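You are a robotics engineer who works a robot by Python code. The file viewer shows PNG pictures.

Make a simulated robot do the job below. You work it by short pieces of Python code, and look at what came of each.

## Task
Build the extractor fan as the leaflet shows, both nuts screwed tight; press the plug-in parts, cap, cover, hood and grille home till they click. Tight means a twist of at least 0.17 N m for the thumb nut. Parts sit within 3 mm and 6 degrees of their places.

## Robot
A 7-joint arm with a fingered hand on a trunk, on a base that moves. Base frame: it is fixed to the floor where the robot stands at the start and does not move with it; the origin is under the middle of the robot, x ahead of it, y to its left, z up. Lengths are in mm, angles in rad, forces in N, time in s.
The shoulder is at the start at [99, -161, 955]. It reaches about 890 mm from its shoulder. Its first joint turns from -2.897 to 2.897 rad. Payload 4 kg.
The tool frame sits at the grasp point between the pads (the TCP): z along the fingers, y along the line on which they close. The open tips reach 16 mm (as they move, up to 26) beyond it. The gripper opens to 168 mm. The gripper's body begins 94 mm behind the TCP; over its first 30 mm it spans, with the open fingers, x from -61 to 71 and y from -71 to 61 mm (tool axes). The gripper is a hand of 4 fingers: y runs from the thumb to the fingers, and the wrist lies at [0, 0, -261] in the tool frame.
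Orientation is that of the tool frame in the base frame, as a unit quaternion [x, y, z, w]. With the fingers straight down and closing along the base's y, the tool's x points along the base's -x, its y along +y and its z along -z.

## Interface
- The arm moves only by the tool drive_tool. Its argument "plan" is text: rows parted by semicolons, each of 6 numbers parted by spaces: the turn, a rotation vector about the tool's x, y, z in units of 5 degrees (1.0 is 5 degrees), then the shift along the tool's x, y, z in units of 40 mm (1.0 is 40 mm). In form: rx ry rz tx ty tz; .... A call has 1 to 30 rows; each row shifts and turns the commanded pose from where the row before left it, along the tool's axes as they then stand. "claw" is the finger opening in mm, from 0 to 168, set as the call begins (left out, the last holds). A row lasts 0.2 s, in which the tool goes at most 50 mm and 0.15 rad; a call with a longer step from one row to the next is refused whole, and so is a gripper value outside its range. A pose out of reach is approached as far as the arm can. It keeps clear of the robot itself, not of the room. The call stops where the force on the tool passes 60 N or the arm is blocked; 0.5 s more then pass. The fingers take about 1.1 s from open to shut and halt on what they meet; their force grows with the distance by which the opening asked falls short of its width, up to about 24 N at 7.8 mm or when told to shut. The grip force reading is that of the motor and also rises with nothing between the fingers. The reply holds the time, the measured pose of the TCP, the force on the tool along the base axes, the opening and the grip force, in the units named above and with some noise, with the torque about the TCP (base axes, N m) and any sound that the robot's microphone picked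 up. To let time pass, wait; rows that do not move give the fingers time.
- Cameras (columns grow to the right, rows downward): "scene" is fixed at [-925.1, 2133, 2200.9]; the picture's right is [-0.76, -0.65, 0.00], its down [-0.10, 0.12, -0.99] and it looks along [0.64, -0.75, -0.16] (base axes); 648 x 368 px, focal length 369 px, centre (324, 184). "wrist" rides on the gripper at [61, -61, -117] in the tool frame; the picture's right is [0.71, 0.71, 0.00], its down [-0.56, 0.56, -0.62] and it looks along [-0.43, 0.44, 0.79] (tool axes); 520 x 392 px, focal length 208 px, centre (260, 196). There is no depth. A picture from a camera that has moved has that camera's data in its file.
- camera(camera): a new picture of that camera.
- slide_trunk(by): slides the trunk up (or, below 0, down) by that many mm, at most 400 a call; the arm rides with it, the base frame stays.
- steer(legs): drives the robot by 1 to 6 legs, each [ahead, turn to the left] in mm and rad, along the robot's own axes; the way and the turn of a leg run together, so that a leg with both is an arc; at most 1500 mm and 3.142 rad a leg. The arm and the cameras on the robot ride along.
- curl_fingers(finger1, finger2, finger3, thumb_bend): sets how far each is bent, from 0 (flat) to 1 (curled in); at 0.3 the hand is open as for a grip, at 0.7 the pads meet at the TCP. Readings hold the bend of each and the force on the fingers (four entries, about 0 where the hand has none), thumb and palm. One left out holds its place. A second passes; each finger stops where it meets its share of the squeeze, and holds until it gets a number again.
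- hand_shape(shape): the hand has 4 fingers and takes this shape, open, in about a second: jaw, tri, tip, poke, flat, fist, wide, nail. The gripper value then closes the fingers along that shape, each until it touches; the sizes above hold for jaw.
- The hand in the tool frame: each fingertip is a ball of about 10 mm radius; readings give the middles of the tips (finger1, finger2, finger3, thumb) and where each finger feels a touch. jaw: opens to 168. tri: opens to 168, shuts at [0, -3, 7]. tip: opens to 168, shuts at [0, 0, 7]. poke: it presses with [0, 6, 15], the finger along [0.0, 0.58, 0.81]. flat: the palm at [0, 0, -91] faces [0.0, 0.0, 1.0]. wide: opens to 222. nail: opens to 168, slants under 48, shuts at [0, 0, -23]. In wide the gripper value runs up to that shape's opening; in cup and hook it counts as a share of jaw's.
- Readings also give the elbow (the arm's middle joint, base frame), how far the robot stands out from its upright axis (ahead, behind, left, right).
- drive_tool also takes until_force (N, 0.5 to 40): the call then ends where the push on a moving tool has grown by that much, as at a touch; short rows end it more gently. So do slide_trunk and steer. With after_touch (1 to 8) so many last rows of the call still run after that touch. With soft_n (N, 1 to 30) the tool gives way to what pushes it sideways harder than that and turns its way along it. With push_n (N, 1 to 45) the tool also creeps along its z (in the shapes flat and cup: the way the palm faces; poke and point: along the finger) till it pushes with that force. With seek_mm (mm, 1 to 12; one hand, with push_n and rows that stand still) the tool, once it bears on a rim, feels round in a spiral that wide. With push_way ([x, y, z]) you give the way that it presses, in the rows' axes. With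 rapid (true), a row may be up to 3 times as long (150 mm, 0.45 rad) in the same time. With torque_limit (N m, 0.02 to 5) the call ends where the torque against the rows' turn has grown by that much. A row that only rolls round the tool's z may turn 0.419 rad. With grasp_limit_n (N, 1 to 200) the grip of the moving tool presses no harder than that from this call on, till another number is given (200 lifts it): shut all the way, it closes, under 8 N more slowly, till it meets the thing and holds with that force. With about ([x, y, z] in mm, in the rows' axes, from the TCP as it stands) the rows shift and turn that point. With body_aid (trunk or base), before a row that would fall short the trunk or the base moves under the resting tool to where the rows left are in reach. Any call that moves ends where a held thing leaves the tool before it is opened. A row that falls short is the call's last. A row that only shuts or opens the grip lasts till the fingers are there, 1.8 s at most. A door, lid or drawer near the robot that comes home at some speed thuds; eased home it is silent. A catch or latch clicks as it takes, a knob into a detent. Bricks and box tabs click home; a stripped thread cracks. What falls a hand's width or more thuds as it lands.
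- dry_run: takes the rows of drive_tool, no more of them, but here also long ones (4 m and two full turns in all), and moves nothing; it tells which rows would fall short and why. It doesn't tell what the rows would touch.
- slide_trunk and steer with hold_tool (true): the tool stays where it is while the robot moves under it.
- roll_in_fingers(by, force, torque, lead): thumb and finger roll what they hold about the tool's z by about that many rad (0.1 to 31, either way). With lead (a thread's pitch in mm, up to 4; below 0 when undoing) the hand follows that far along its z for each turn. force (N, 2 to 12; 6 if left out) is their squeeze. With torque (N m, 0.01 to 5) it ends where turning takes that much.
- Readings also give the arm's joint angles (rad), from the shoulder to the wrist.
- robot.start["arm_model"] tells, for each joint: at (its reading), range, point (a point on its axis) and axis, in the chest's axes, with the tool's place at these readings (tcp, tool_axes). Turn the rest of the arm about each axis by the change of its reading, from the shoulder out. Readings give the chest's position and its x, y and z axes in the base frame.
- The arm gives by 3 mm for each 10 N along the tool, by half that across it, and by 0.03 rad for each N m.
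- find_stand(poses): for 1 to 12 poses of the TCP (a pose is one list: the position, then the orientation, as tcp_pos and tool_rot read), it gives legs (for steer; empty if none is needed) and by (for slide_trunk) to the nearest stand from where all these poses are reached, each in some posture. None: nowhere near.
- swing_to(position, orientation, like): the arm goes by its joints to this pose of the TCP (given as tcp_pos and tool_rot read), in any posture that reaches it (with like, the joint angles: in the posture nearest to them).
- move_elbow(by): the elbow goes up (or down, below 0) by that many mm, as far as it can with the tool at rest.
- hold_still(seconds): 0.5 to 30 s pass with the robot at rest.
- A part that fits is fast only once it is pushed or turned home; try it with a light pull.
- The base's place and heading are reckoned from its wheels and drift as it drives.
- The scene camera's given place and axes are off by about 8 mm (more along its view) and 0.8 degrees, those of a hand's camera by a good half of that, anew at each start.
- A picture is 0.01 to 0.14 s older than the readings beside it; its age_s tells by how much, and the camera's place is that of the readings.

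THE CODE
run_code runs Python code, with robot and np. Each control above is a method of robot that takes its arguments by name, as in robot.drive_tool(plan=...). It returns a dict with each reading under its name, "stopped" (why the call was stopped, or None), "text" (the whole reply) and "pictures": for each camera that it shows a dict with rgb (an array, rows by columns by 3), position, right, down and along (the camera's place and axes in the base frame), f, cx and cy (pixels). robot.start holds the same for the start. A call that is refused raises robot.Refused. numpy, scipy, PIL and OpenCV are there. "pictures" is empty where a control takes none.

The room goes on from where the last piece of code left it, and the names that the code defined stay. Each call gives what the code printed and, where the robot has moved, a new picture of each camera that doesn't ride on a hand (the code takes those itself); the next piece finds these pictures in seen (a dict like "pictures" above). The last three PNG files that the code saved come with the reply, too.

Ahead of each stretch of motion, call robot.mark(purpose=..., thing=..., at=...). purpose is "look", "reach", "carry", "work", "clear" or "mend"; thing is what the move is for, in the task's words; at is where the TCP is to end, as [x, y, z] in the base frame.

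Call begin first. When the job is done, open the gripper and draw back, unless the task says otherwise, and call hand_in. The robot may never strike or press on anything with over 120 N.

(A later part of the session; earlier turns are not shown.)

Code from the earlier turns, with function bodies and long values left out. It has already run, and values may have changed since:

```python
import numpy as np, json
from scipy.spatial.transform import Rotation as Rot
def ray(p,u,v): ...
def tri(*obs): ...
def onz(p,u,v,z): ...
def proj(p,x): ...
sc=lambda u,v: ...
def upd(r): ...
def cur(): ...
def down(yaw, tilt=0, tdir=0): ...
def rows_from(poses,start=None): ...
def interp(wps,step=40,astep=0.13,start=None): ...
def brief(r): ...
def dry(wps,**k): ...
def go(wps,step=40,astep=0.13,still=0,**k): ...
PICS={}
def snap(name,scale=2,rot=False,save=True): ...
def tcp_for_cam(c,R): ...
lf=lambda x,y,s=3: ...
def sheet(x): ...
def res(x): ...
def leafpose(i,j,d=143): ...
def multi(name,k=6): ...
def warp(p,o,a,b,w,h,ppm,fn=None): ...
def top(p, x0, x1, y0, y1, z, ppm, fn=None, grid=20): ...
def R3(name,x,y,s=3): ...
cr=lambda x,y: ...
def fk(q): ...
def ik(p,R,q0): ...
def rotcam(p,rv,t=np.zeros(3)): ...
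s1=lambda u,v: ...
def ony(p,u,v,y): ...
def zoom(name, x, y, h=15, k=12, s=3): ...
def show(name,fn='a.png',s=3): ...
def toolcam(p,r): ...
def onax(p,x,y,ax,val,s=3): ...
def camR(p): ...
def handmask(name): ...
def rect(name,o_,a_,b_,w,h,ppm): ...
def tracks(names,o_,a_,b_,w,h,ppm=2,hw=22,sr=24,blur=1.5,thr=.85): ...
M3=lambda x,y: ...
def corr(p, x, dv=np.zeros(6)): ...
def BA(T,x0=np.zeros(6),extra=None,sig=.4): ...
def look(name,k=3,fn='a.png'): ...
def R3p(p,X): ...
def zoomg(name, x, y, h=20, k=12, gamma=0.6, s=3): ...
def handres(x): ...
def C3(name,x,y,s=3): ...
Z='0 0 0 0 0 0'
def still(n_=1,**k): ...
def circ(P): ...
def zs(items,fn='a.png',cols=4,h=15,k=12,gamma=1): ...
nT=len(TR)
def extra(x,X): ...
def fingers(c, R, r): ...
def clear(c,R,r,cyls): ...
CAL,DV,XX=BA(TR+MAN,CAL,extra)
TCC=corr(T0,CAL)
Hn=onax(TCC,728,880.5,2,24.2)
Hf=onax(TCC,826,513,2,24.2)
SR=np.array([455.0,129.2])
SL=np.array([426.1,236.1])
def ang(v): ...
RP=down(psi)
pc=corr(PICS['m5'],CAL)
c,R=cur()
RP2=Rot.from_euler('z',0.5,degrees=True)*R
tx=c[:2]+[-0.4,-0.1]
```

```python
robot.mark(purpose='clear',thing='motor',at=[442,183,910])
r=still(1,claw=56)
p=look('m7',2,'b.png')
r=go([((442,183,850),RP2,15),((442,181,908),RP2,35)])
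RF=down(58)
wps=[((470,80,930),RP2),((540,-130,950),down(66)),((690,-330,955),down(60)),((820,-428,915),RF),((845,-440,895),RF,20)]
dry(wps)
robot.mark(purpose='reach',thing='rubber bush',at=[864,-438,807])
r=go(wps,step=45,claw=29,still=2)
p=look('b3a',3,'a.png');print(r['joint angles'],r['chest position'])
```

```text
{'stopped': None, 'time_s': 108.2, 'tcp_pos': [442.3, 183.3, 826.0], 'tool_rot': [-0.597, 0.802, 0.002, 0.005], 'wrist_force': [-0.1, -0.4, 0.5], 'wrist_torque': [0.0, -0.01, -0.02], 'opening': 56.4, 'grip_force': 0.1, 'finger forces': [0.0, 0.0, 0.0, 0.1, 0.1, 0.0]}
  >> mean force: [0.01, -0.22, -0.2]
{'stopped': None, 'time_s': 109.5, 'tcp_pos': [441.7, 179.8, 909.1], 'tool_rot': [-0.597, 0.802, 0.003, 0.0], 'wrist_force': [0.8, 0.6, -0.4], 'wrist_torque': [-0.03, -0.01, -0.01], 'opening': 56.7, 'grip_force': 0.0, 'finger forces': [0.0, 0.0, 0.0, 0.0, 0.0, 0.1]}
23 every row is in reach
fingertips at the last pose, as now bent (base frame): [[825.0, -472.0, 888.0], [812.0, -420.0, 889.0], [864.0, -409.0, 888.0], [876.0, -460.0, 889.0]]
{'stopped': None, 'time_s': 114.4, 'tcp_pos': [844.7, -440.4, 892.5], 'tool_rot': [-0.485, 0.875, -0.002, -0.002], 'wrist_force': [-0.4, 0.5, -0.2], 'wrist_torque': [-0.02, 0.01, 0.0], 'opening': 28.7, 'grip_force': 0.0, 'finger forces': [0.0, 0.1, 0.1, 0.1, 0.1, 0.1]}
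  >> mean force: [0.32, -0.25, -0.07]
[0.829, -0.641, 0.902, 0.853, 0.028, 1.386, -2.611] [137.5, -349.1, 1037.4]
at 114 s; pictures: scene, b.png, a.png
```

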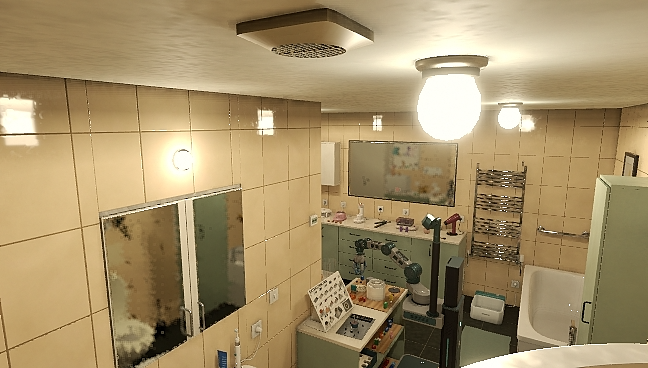

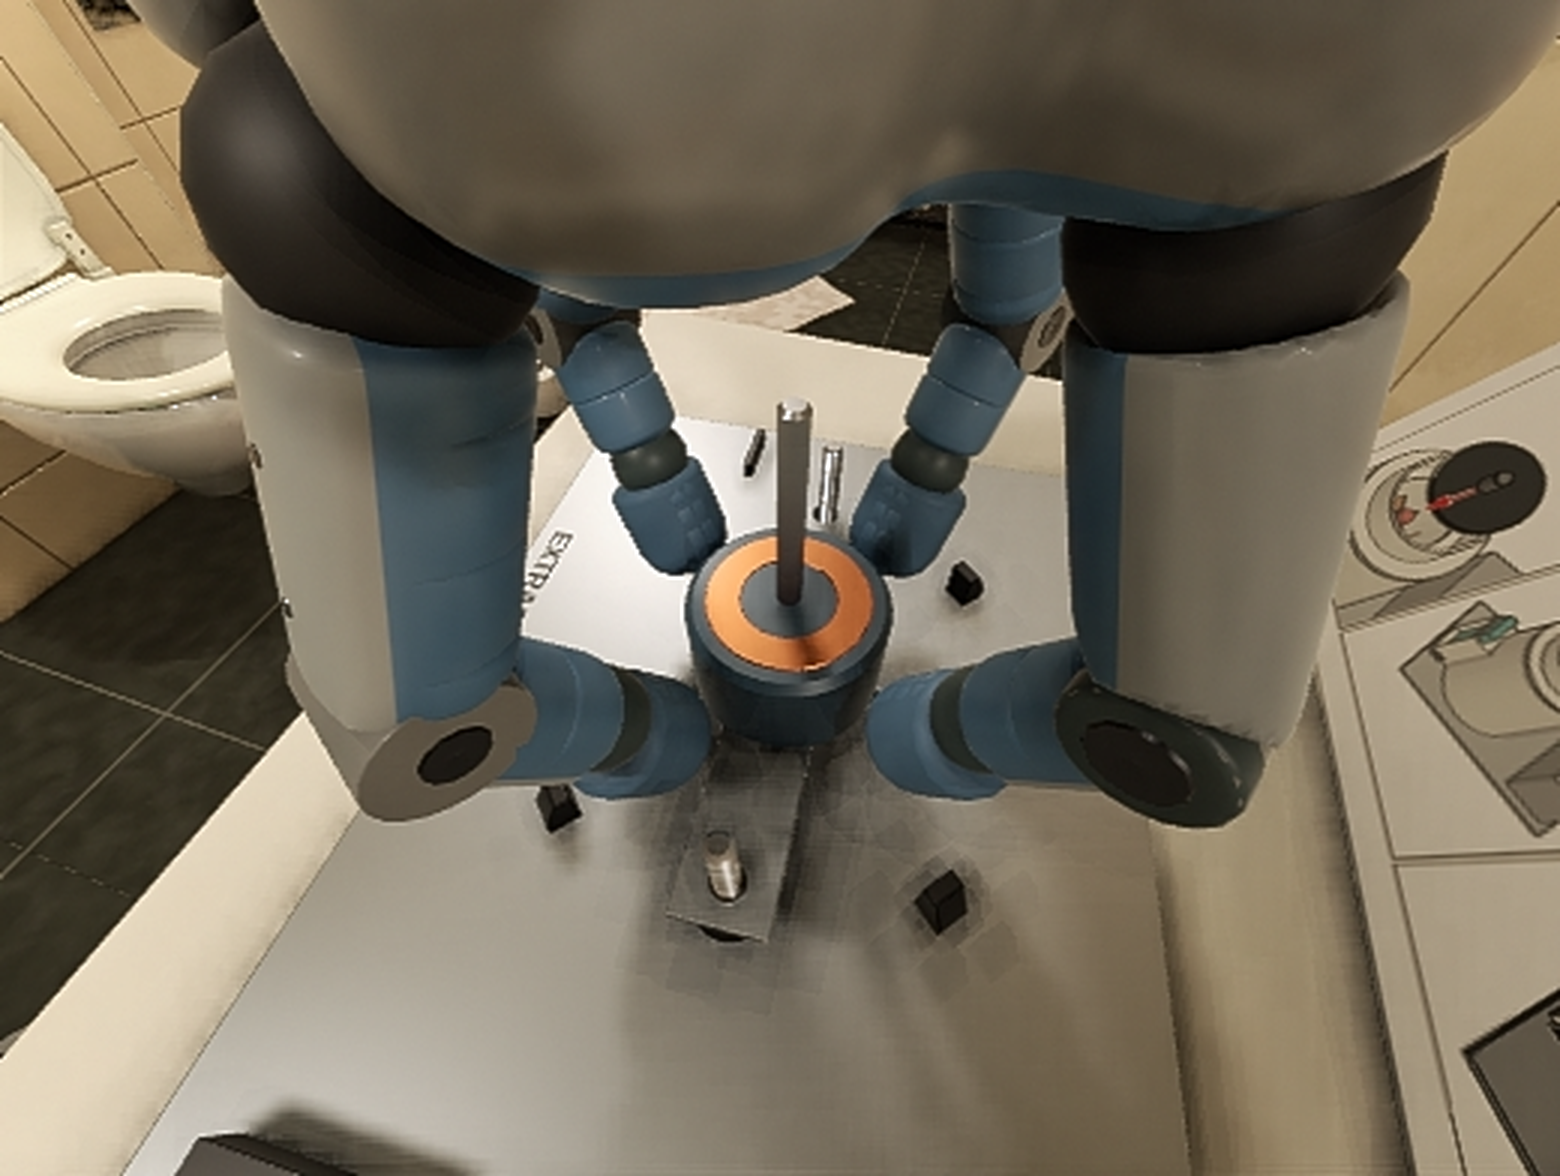

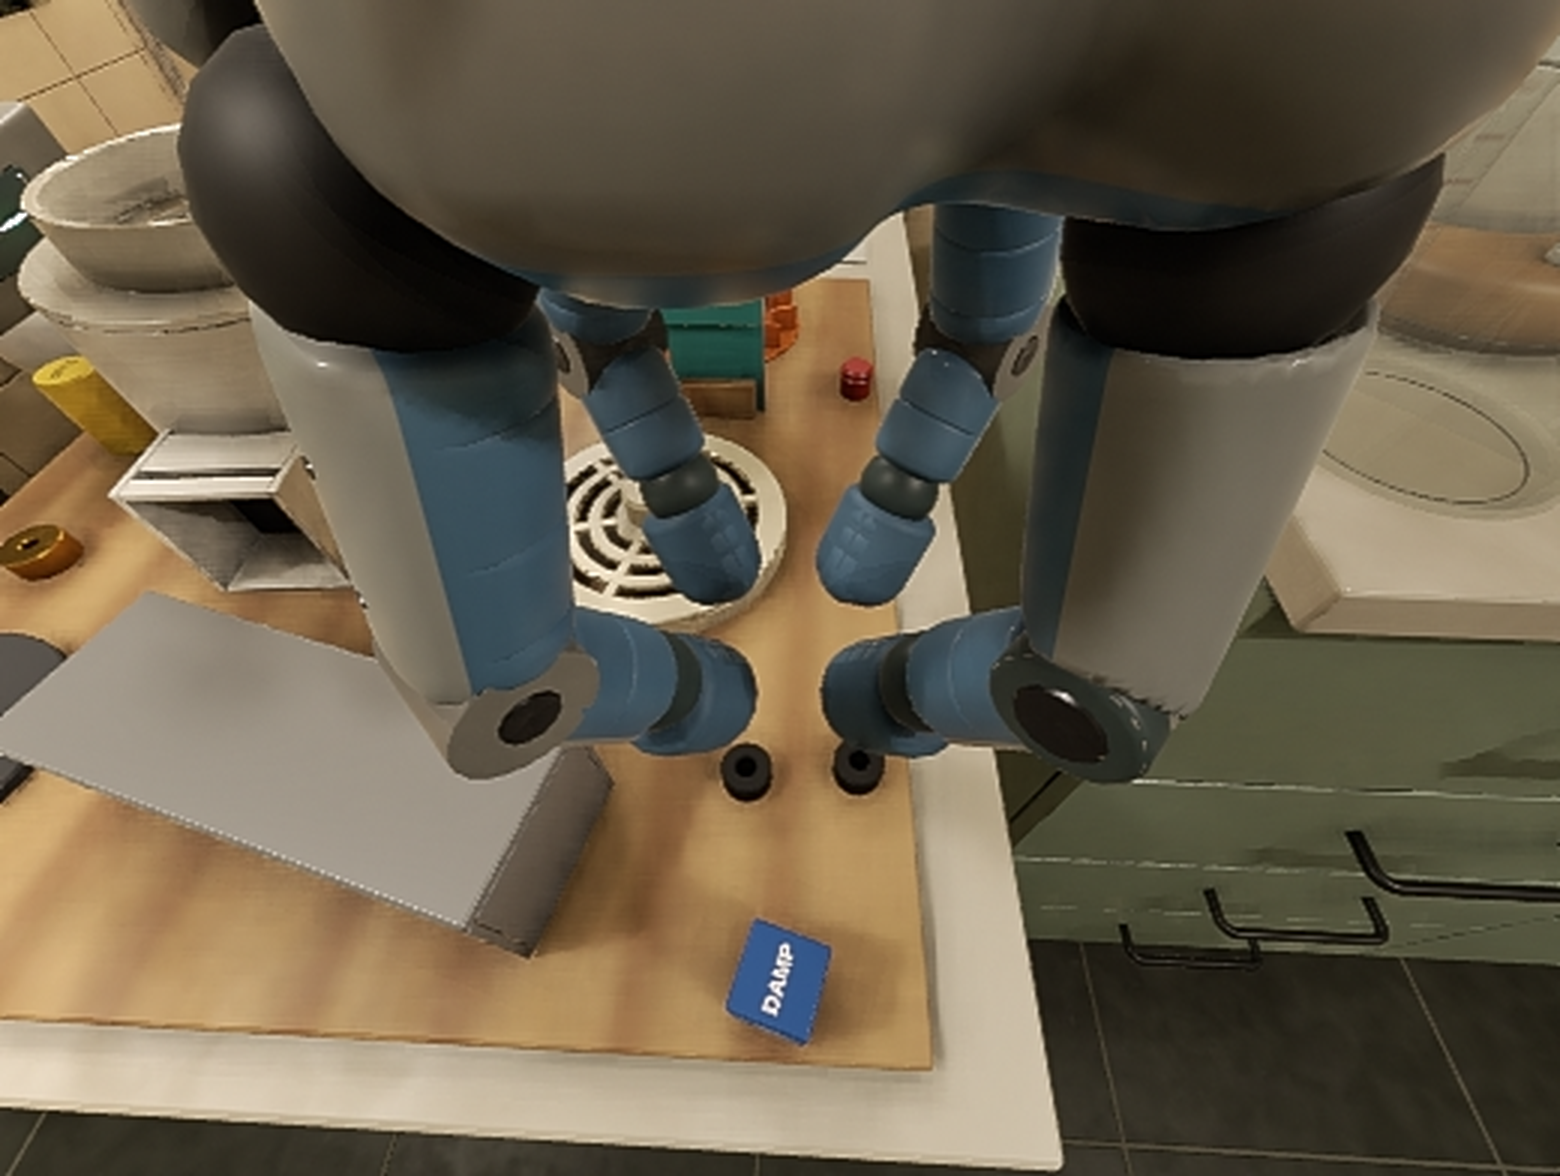

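```python
B4=onz(*C3('b3a',746,766),801);B3=onz(*C3('b3a',858,760),801);print(B4,B3,tri(C3('b3a',858,760),C3('parts2',803,561)))
CV=[onz(*C3('b3a',*uv),839.5) for uv in ((467,926),(148,591))];print('cover top',CV,'bottom',[onz(*C3('b3a',*uv),789) for uv in ((531,957),(613,785))])
print('blue',[onz(*C3('b3a',*uv),826) for uv in ((757,919),(832,945),(806,1045),(727,1010))], tri(C3('b3a',780,978),C3('parts2',916,581)))
print('cap',tri(C3('b3a',856,366),C3('parts2',470,508),C3('b2e',115,226)))
cy=dict(b3=(*B3[:2],9,801),blue=(853,-502,16,826),cover=(777,-460,5,840),cover2=(774,-480,5,840),b4=(*B4[:2],9,801),grille=(760,-340,61,803))
print(clear([*B4[:2],807],RF,24.5,cy));print(clear([*B3[:2],807],RF,24.5,cy))
dry([((*B3[:2],805),RF)]);
```

```text
[ 830.8 -444.8  801. ] [ 868.1 -433.7  801. ] (array([ 868.2, -433.1,  800.5]), [0.4, 0.4])
cover top [array([ 781.1, -513.3,  839.5]), array([ 620.7, -446.6,  839.5])] bottom [array([ 780.8, -514.1,  789. ]), array([ 784.5, -458.3,  789. ])]
blue [array([ 848.4, -493.5,  826. ]), array([ 868.7, -494.8,  826. ]), array([ 866.5, -516.7,  826. ]), array([ 846.3, -514.4,  826. ])] (array([ 857.3, -504.4,  824.5]), [0.4, 0.4])
cap (array([ 830.4, -210. ,  806.3]), [0.4, 0.3, 0.5])
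{'b3': (7.2, 2), 'blue': (11.2, 3), 'cover': (22.2, 0), 'cover2': (15.0, 0), 'b4': (5.5, 0), 'grille': (25.7, 1)}
{'b3': (5.5, 0), 'blue': (4.4, 0), 'cover': (48.7, 0), 'cover2': (47.8, 0), 'b4': (7.2, 0), 'grille': (35.3, 1)}
3 every row is in reach
fingertips at the last pose, as now bent (base frame): [[855.0, -453.0, 800.0], [847.0, -420.0, 801.0], [880.0, -413.0, 800.0], [888.0, -446.0, 800.0]]
at 114 s; pictures: scene
```

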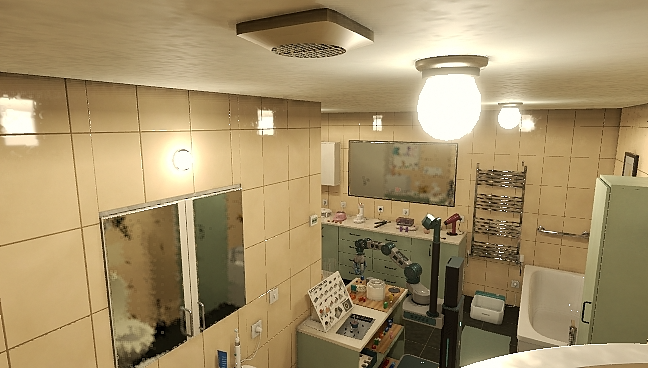

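```python
def pick_flat(xy,R,zt=806.5,lim=10,pre=None):
    r=go((pre or [])+[((*xy,zt+22),R,22),((*xy,zt+8),R,7)])
    r=go([((*xy,zt+3),R,2.5),((*xy,zt-3),R,1.5)],until_force=3)
    c,_=cur()
    if not r['stopped'] or abs(c[2]-zt)>3.5 or np.linalg.norm(c[:2]-xy)>3.5: raise RuntimeError('unexpected touch')
    r=still(4,claw=0,grasp_limit_n=lim);print(r['fingertips'])
    if min(r['finger forces'][i] for i in (0,1,2,4))<1.5 or r['opening']<6: raise RuntimeError('no grip')
    return r
robot.mark(purpose='reach',thing='rubber bush',at=[831,-445,807])
pick_flat(B4[:2],RF)
robot.mark(purpose='carry',thing='rubber bush',at=[426,236,819])
RS=down(60)
r=go([((831,-445,830),RF,12),((820,-440,880),RF,30),((700,-350,950),RF),((560,-160,955),RF),((450,90,930),RS),((428,215,915),RS),((426,236,895),RS,25),((425.5,236,868),RS,14)],step=45,still=2)
p=look('s3a',3,'a.png');print(r['joint angles'])
zs([('s3a',790,725),('s3a',790,630)],'b.png',cols=2,h=20,gamma=.6)
```

```text
{'stopped': None, 'time_s': 115.9, 'tcp_pos': [829.7, -443.8, 816.4], 'tool_rot': [-0.485, 0.875, 0.003, 0.001], 'wrist_force': [0.1, 0.2, 0.7], 'wrist_torque': [-0.02, 0.0, -0.01], 'opening': 28.7, 'grip_force': 0.1, 'finger forces': [0.0, 0.0, 0.0, 0.0, 0.0, 0.0]}
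{'stopped': "stopped in row 7: the force on the tool changed by as much as was asked; the commanded pose now lies on the row's line, as far along as the tool got", 'time_s': 118.0, 'tcp_pos': [831.3, -444.1, 805.4], 'tool_rot': [-0.484, 0.875, -0.001, 0.002], 'wrist_force': [0.6, 0.1, 0.5], 'wrist_torque': [-0.02, 0.01, 0.01], 'opening': 29.2, 'grip_force': 0.1, 'finger forces': [0.5, 0.0, 0.2, 0.1, 0.0, 0.0]}
  >> touch: [[24.9, 3.5, 17.4], -, -, -]
{'stopped': None, 'time_s': 119.3, 'tcp_pos': [831.3, -444.1, 805.3], 'tool_rot': [-0.484, 0.875, -0.001, 0.002], 'wrist_force': [-0.3, -0.3, 0.1], 'wrist_torque': [0.0, 0.0, 0.02], 'opening': 14.4, 'grip_force': 10.1, 'finger forces': [9.0, 8.8, 9.4, 0.0, 8.8, 0.0]}
  >> mean force: [0.16, 0.24, 0.8] | touch: [[9.2, -0.1, 6.4], [-0.2, 8.7, 5.6], [-8.4, 0.2, 7.1], [-0.5, -8.5, 6.5]]
[[15.9, -0.8, 6.2], [-0.3, 15.9, 6.0], [-14.9, 0.4, 7.0], [0.1, -15.3, 5.9]]
{'stopped': None, 'time_s': 125.8, 'tcp_pos': [424.0, 235.8, 867.5], 'tool_rot': [-0.501, 0.866, 0.0, -0.002], 'wrist_force': [-0.6, -0.1, -0.7], 'wrist_torque': [0.0, 0.01, -0.02], 'opening': 14.5, 'grip_force': 10.0, 'finger forces': [8.7, 8.2, 10.0, 0.0, 8.3, 0.0]}
  >> mean force: [-0.04, -0.09, 0.14] | touch: [[9.4, 0.1, 5.8], [-0.1, 9.3, 6.3], [-9.3, -0.3, 5.0], [-0.8, -7.7, 5.5]]
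[-0.166, -1.068, 0.949, 0.845, -0.017, 1.351, -1.176]
at 126 s; pictures: scene, a.png, b.png
```

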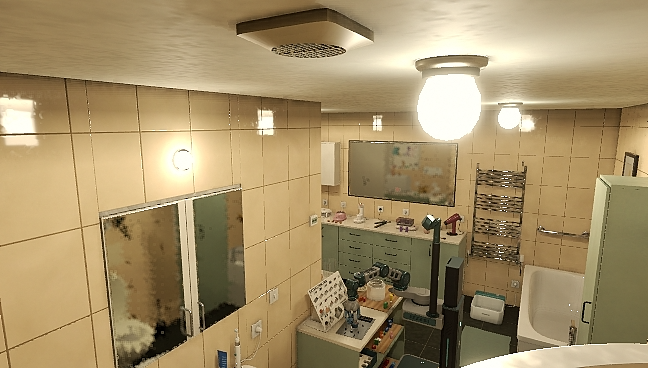

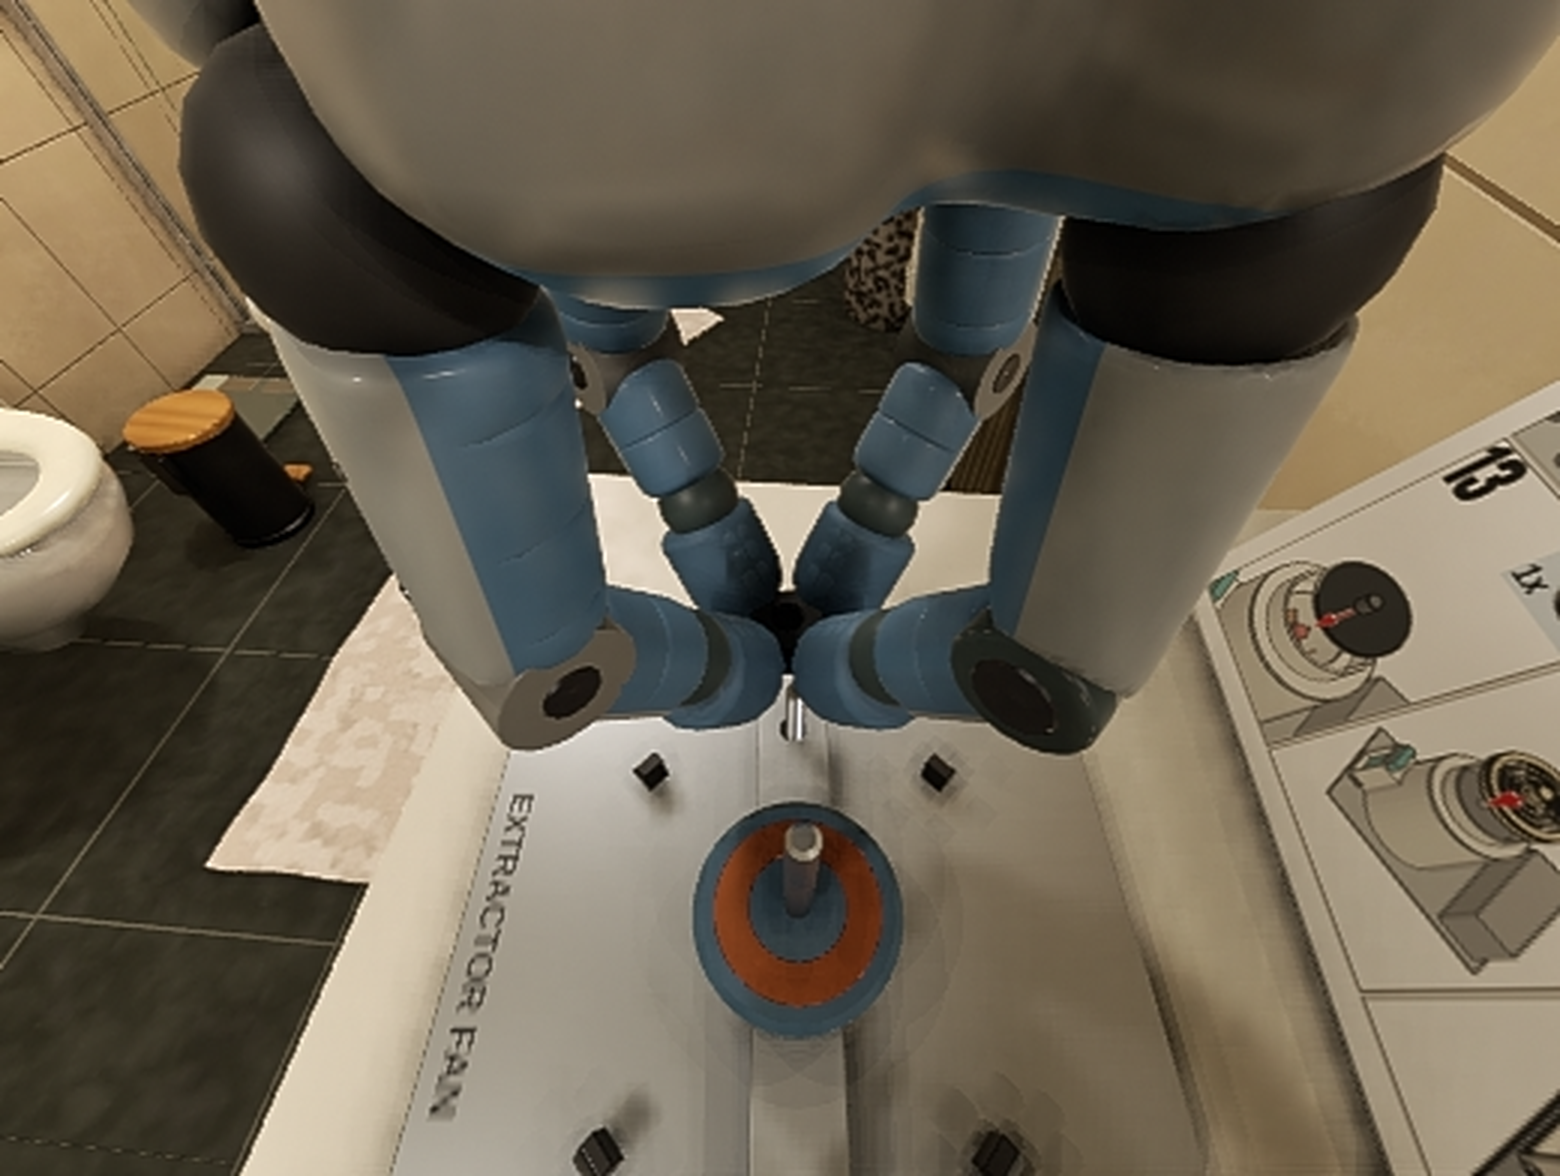

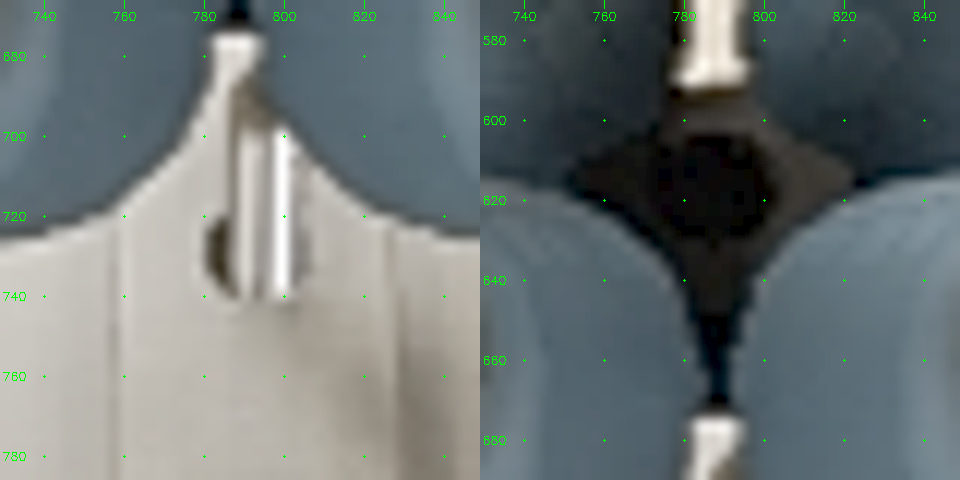

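```python
def aim(held,zh,tip,zt,Rt):
    hb=onax(TCC,*held,2,zh);c,R=cur()
    t=onax(TCC,*tip,2,c[2]-zt);w=c+R.apply(t);tx=(w-Rt.apply(hb))[:2]
    print('held',hb,'target in base',w.round(1),'tcp goal',tx.round(1));return tx
def slide_on(tx,R,ztouch,zend,f=4):
    r=go([((*tx,ztouch+4),R,7)],still=1)
    return go([((*tx,ztouch+2),R,2),((*tx,ztouch-7),R,2),((*tx,zend+4),R,5),((*tx,zend-4),R,2)],until_force=f)
tx=aim((787.5,616.5),6.3,(796,689),828.3,RS)
r=slide_on(tx,RS,845,819)
```

```text
held [-1.   1.   6.3] target in base [426.5 236.1 828.3] tcp goal [426.9 234.8]
{'stopped': None, 'time_s': 126.8, 'tcp_pos': [427.8, 233.9, 849.1], 'tool_rot': [-0.501, 0.866, 0.001, 0.001], 'wrist_force': [-0.2, 0.8, 0.3], 'wrist_torque': [0.01, 0.01, 0.0], 'opening': 14.5, 'grip_force': 10.7, 'finger forces': [8.7, 8.2, 9.9, 0.1, 8.2, 0.0]}
  >> touch: [[9.3, -0.3, 5.6], [0.2, 8.9, 5.9], [-9.0, -0.1, 6.5], [0.3, -8.4, 6.8]]
{'stopped': "stopped in row 14: the force on the tool changed by as much as was asked; the commanded pose now lies on the row's line, as far along as the tool got", 'time_s': 130.3, 'tcp_pos': [426.9, 234.4, 817.8], 'tool_rot': [-0.5, 0.866, 0.0, 0.001], 'wrist_force': [0.5, 0.2, 1.9], 'wrist_torque': [0.0, 0.02, 0.01], 'opening': 14.6, 'grip_force': 9.9, 'finger forces': [10.5, 8.3, 10.4, 0.1, 8.5, 0.0]}
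  >> touch: [[9.3, -0.5, 7.3], [-0.2, 10.1, 6.0], [-9.0, 0.1, 6.4], [-0.4, -8.0, 6.1]]
at 130 s; pictures: scene
```

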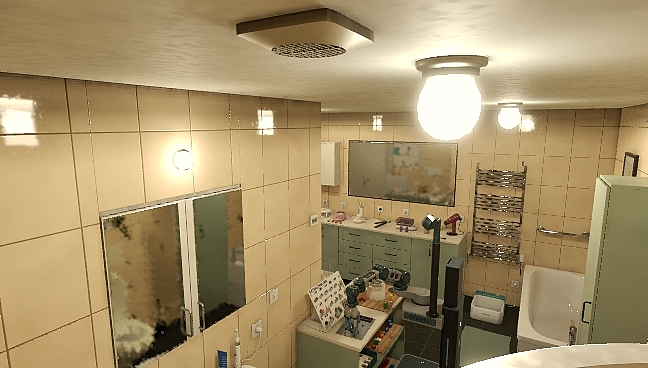

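```python
robot.mark(purpose='clear',thing='rubber bush',at=[427,235,905])
r=still(1,claw=28)
robot.mark(purpose='reach',thing='rubber bush',at=[868,-433,806])
RF=down(46)
r=go([((427,235,850),RS,16),((427,232,905),RS,30),((450,120,930),RS),((550,-140,952),down(55)),((700,-330,952),down(50)),((845,-422,905),RF),((866,-433,862),RF,25)],step=45,still=2)
p=look('b4a',2,'a.png')
print(R3p(corr(p,CAL),B3))
```

```text
{'stopped': None, 'time_s': 131.6, 'tcp_pos': [426.8, 234.4, 817.4], 'tool_rot': [-0.5, 0.866, 0.0, 0.001], 'wrist_force': [-0.5, 0.3, -0.1], 'wrist_torque': [0.02, -0.02, 0.01], 'opening': 27.9, 'grip_force': 0.1, 'finger forces': [0.1, 0.1, 0.0, 0.0, 0.0, 0.1]}
  >> mean force: [0.32, 0.36, 0.74]
{'stopped': None, 'time_s': 137.5, 'tcp_pos': [864.1, -432.3, 864.2], 'tool_rot': [-0.39, 0.921, 0.0, -0.001], 'wrist_force': [-0.6, -0.4, -1.2], 'wrist_torque': [0.02, 0.01, 0.0], 'opening': 27.4, 'grip_force': 0.1, 'finger forces': [0.0, 0.0, 0.0, 0.0, 0.0, 0.0]}
  >> mean force: [0.96, -0.17, -0.18]
[795. 723.]
at 138 s; pictures: scene, a.png
```

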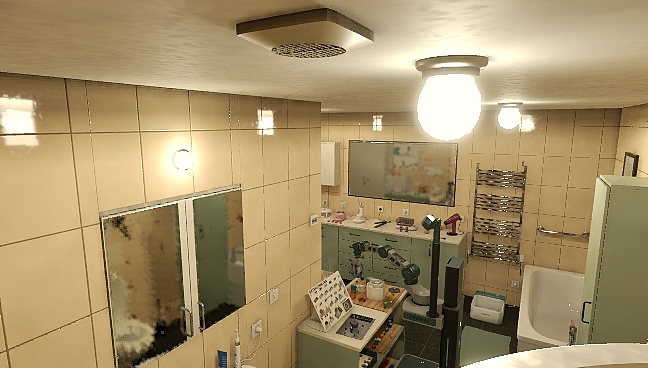

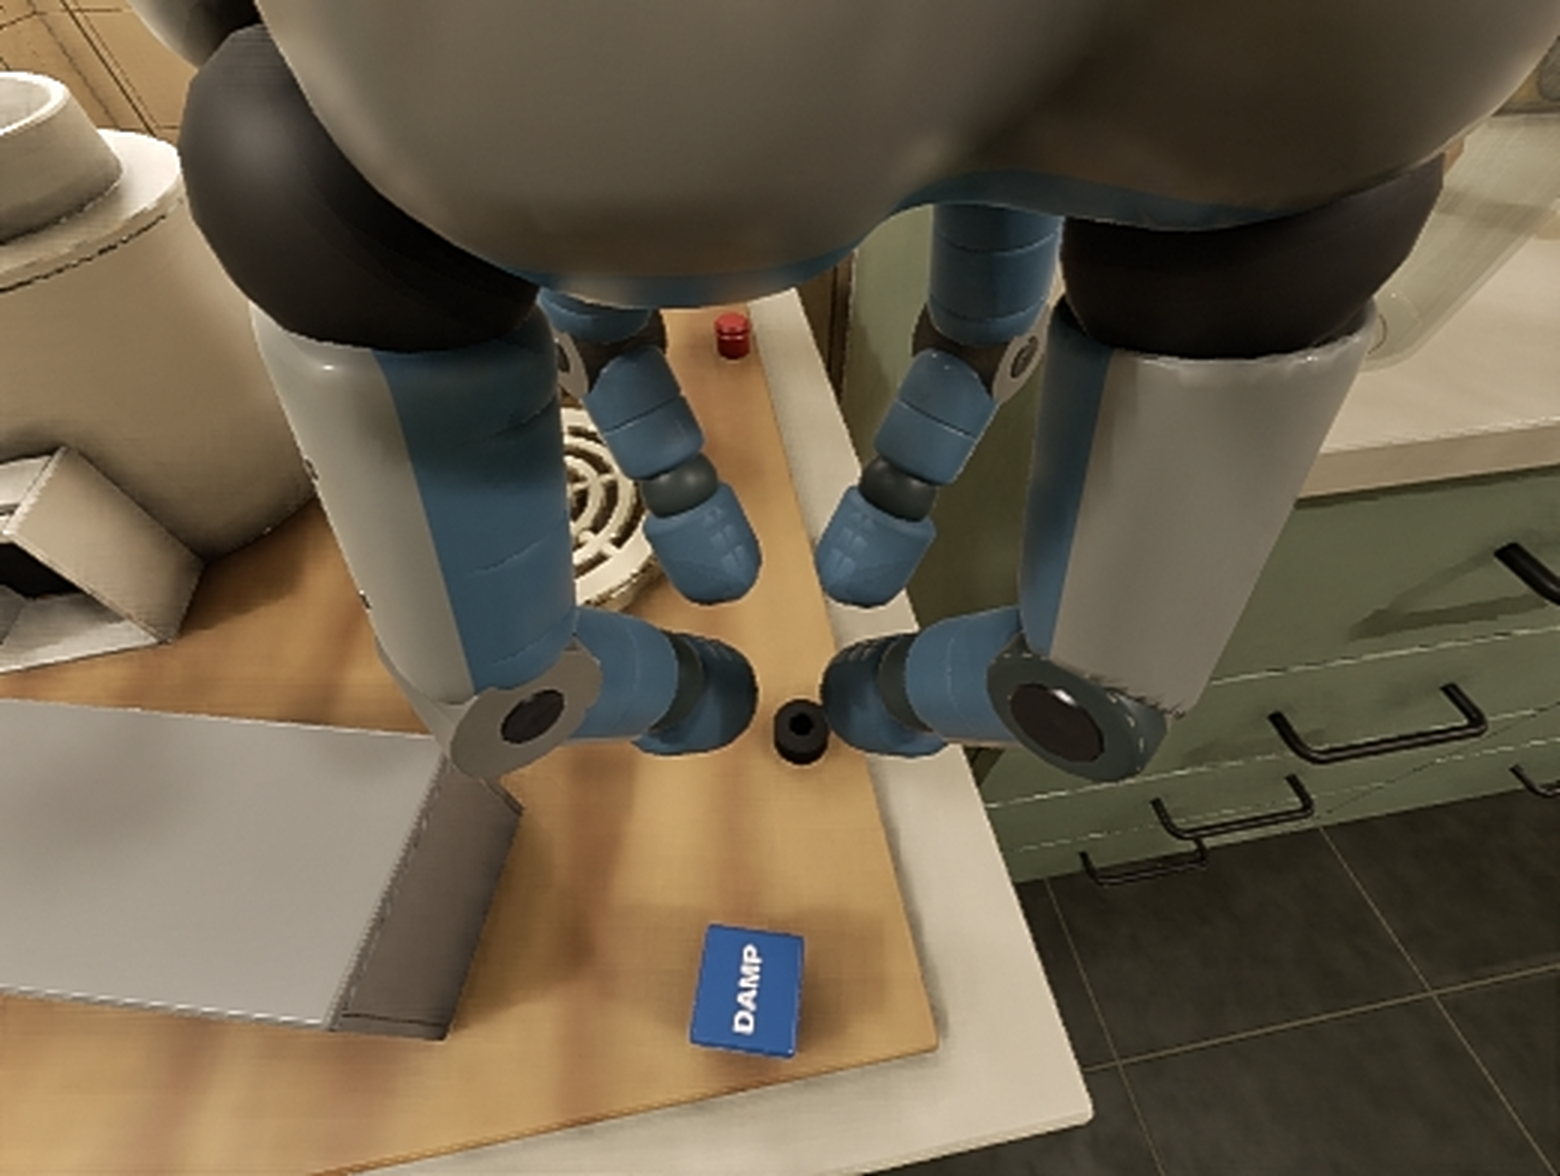

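```python
B3=onz(*C3('b4a',801,724),800.5);print(B3)
pick_flat(B3[:2],RF,805.7)
robot.mark(purpose='carry',thing='rubber bush',at=[455,129,818])
r=go([((868,-433,830),RF,12),((850,-425,880),RF,30),((710,-340,950),RF),((570,-170,955),down(52)),((470,60,920),RS),((456,122,890),RS,25),((455.5,128,868),RS,12)],step=45,still=2)
p=look('s4a',3,'a.png');print(r['joint angles'])
zs([('s4a',790,725),('s4a',790,630)],'b.png',cols=2,h=20,gamma=.6)
```

```text
[ 869.9 -433.8  800.5]
{'stopped': None, 'time_s': 138.7, 'tcp_pos': [870.5, -434.3, 812.5], 'tool_rot': [-0.39, 0.921, 0.0, 0.0], 'wrist_force': [0.0, 0.2, 0.3], 'wrist_torque': [0.0, -0.01, 0.04], 'opening': 27.4, 'grip_force': 0.1, 'finger forces': [0.0, 0.0, 0.1, 0.0, 0.1, 0.1]}
{'stopped': "stopped in row 6: the force on the tool changed by as much as was asked; the commanded pose now lies on the row's line, as far along as the tool got", 'time_s': 140.6, 'tcp_pos': [871.5, -433.8, 805.6], 'tool_rot': [-0.39, 0.921, -0.001, 0.0], 'wrist_force': [0.1, -0.2, 0.1], 'wrist_torque': [-0.01, 0.01, 0.0], 'opening': 27.8, 'grip_force': 0.0, 'finger forces': [0.7, 0.1, 0.0, 0.0, 0.0, 0.1]}
  >> touch: [[23.8, 0.0, 18.5], -, -, -]
{'stopped': None, 'time_s': 142.4, 'tcp_pos': [871.5, -433.8, 805.5], 'tool_rot': [-0.39, 0.921, 0.0, 0.0], 'wrist_force': [0.3, -0.2, 0.0], 'wrist_torque': [-0.02, -0.03, 0.0], 'opening': 12.6, 'grip_force': 10.7, 'finger forces': [10.4, 9.1, 9.8, 0.1, 9.1, 0.1]}
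  >> mean force: [-0.11, -0.16, 0.88] | touch: [[9.3, -0.7, 7.0], [-0.1, 10.5, 6.0], [-8.9, 0.5, 7.0], [-0.3, -7.5, 6.2]]
[[14.6, 0.0, 7.5], [0.6, 15.4, 6.0], [-16.2, 0.3, 6.8], [0.4, -15.2, 6.0]]
{'stopped': None, 'time_s': 147.9, 'tcp_pos': [452.7, 124.5, 867.3], 'tool_rot': [-0.502, 0.865, 0.0, -0.003], 'wrist_force': [0.3, -0.1, 0.1], 'wrist_torque': [0.02, 0.03, 0.01], 'opening': 12.7, 'grip_force': 10.0, 'finger forces': [9.4, 8.8, 9.6, 0.0, 9.1, 0.0]}
  >> mean force: [-0.23, 0.22, -0.55] | touch: [[8.1, -0.5, 6.9], [0.4, 10.6, 6.6], [-9.3, -0.5, 7.4], [0.1, -8.4, 5.3]]
[0.19, -1.375, 0.696, 1.274, -0.007, 1.175, -1.241]
at 148 s; pictures: scene, a.png, b.png
```

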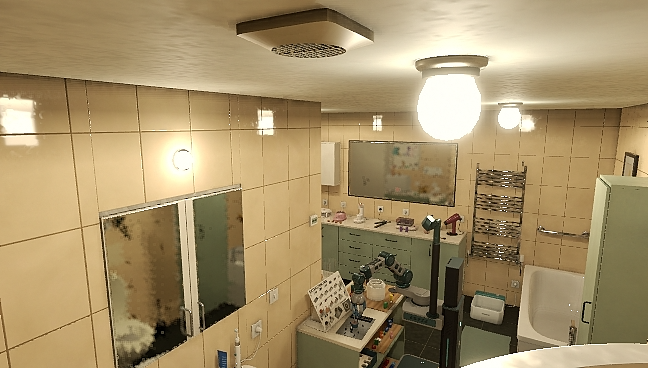

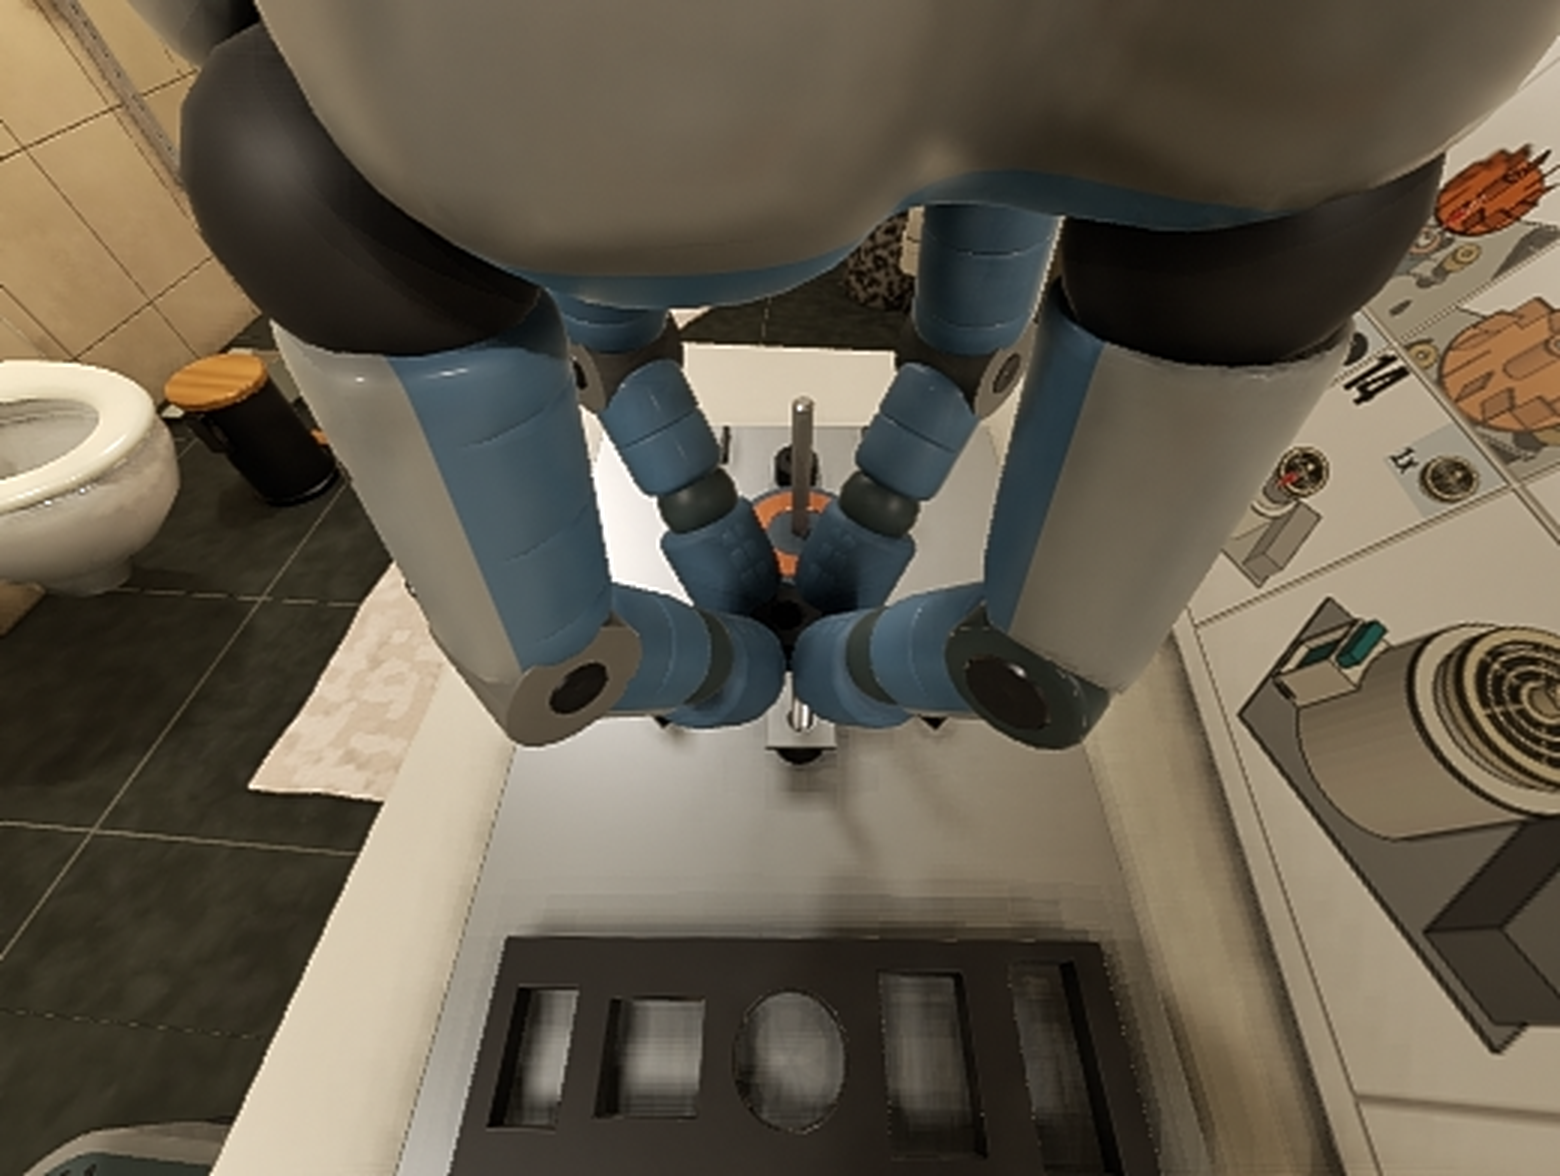

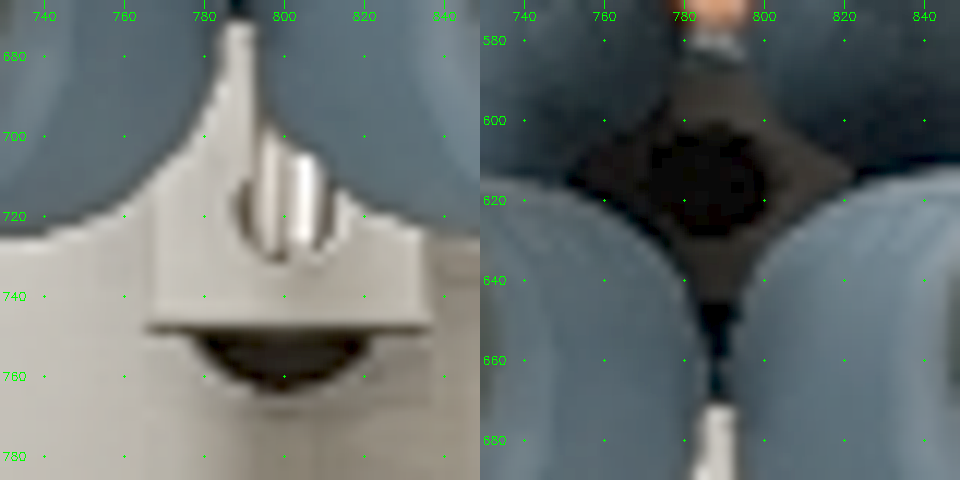

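```python
tx=aim((786,614.5),6.0,(801,720),800.5,RS)
r=slide_on(tx,RS,845,818)
```

```text
held [-1.   1.5  6. ] target in base [456.1 129.1 800.5] tcp goal [456.9 127.4]
{'stopped': None, 'time_s': 148.8, 'tcp_pos': [456.6, 130.9, 848.8], 'tool_rot': [-0.502, 0.865, 0.0, 0.002], 'wrist_force': [0.2, -0.2, -0.8], 'wrist_torque': [-0.01, -0.03, -0.02], 'opening': 12.7, 'grip_force': 10.3, 'finger forces': [9.4, 8.9, 9.5, 0.0, 9.0, 0.1]}
  >> touch: [[7.5, 0.6, 6.9], [0.3, 9.5, 5.8], [-9.5, 0.2, 7.0], [0.2, -7.9, 5.5]]
{'stopped': "stopped in row 6: the force on the tool changed by as much as was asked; the commanded pose now lies on the row's line, as far along as the tool got", 'time_s': 150.5, 'tcp_pos': [455.7, 125.9, 845.7], 'tool_rot': [-0.498, 0.867, 0.0, 0.003], 'wrist_force': [0.0, 0.1, 2.1], 'wrist_torque': [-0.01, -0.02, 0.0], 'opening': 12.7, 'grip_force': 9.8, 'finger forces': [9.9, 9.2, 10.4, 0.0, 9.3, 0.0]}
  >> touch: [[8.7, 0.4, 6.7], [-0.5, 10.0, 6.7], [-8.5, -0.3, 7.9], [0.2, -8.2, 6.2]]
at 150 s; pictures: scene
```

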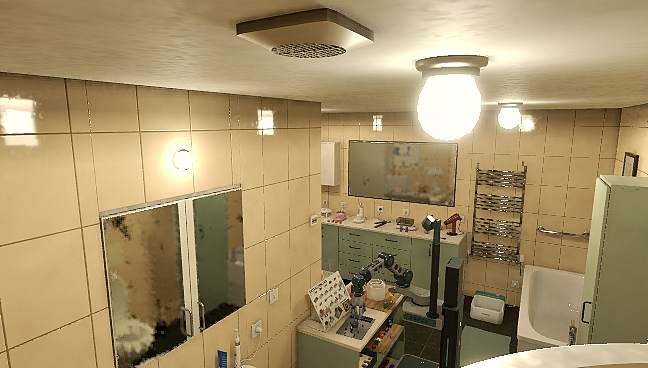

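```python
def rel(ds,step=2,still=0,**k):
    # pure shifts, base axes, from the commanded pose
    _,R=cur();rows=[]
    for d in ds:
        v=np.array(d[:3],float);st=d[3] if len(d)>3 else step;m=max(1,int(np.ceil(np.linalg.norm(v)/st-1e-6)))
        rows+=['0 0 0 %.4f %.4f %.4f'%tuple(R.inv().apply(v/m)/40)]*m
    r=upd(robot.drive_tool(plan=';'.join(rows+[Z]*still),**k));brief(r);return r
r=rel([(0.5,0.7,1.0),(0.5,0.7,0),(0,0,-8,1.6),(0,0,-17,5),(0,0,-8,2)],until_force=4)
```

```text
{'stopped': "stopped in row 6: the force on the tool changed by as much as was asked; the commanded pose now lies on the row's line, as far along as the tool got", 'time_s': 152.1, 'tcp_pos': [458.7, 128.3, 844.4], 'tool_rot': [-0.498, 0.867, 0.0, 0.003], 'wrist_force': [0.3, -0.9, 2.1], 'wrist_torque': [0.04, 0.01, -0.01], 'opening': 12.9, 'grip_force': 9.6, 'finger forces': [10.3, 9.6, 10.3, 0.0, 9.5, 0.1]}
  >> touch: [[8.7, -0.2, 7.6], [0.5, 8.5, 5.8], [-8.8, 0.0, 6.2], [0.1, -7.5, 6.4]]
at 152 s; pictures: scene
```

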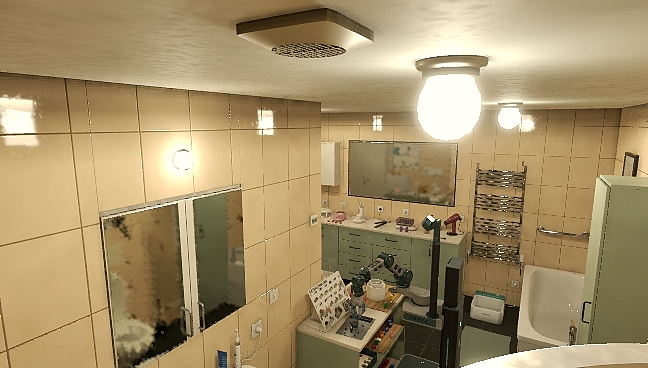

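```python
r=still(3,push_n=7,seek_mm=3)
p=look('s4b',2,'a.png')
```

```text
{'stopped': 'stopped in row 3: it sank and bears again, or is held from two sides; the commanded pose is now the measured one', 'time_s': 159.2, 'tcp_pos': [456.3, 129.7, 816.8], 'tool_rot': [-0.497, 0.867, 0.007, 0.003], 'wrist_force': [-0.5, -0.8, 1.3], 'wrist_torque': [0.01, -0.02, -0.01], 'opening': 13.9, 'grip_force': 10.4, 'finger forces': [10.1, 8.8, 11.5, 0.0, 8.4, 0.0]}
  >> mean force: [0.05, 0.02, 3.25] | touch: [[7.8, 0.3, 7.0], [-0.6, 9.6, 6.3], [-10.4, 0.6, 6.8], [0.4, -8.1, 6.3]] | the tool went since the first touch: [-1.7, 1.7, -26.5]
at 159 s; pictures: scene, a.png
```

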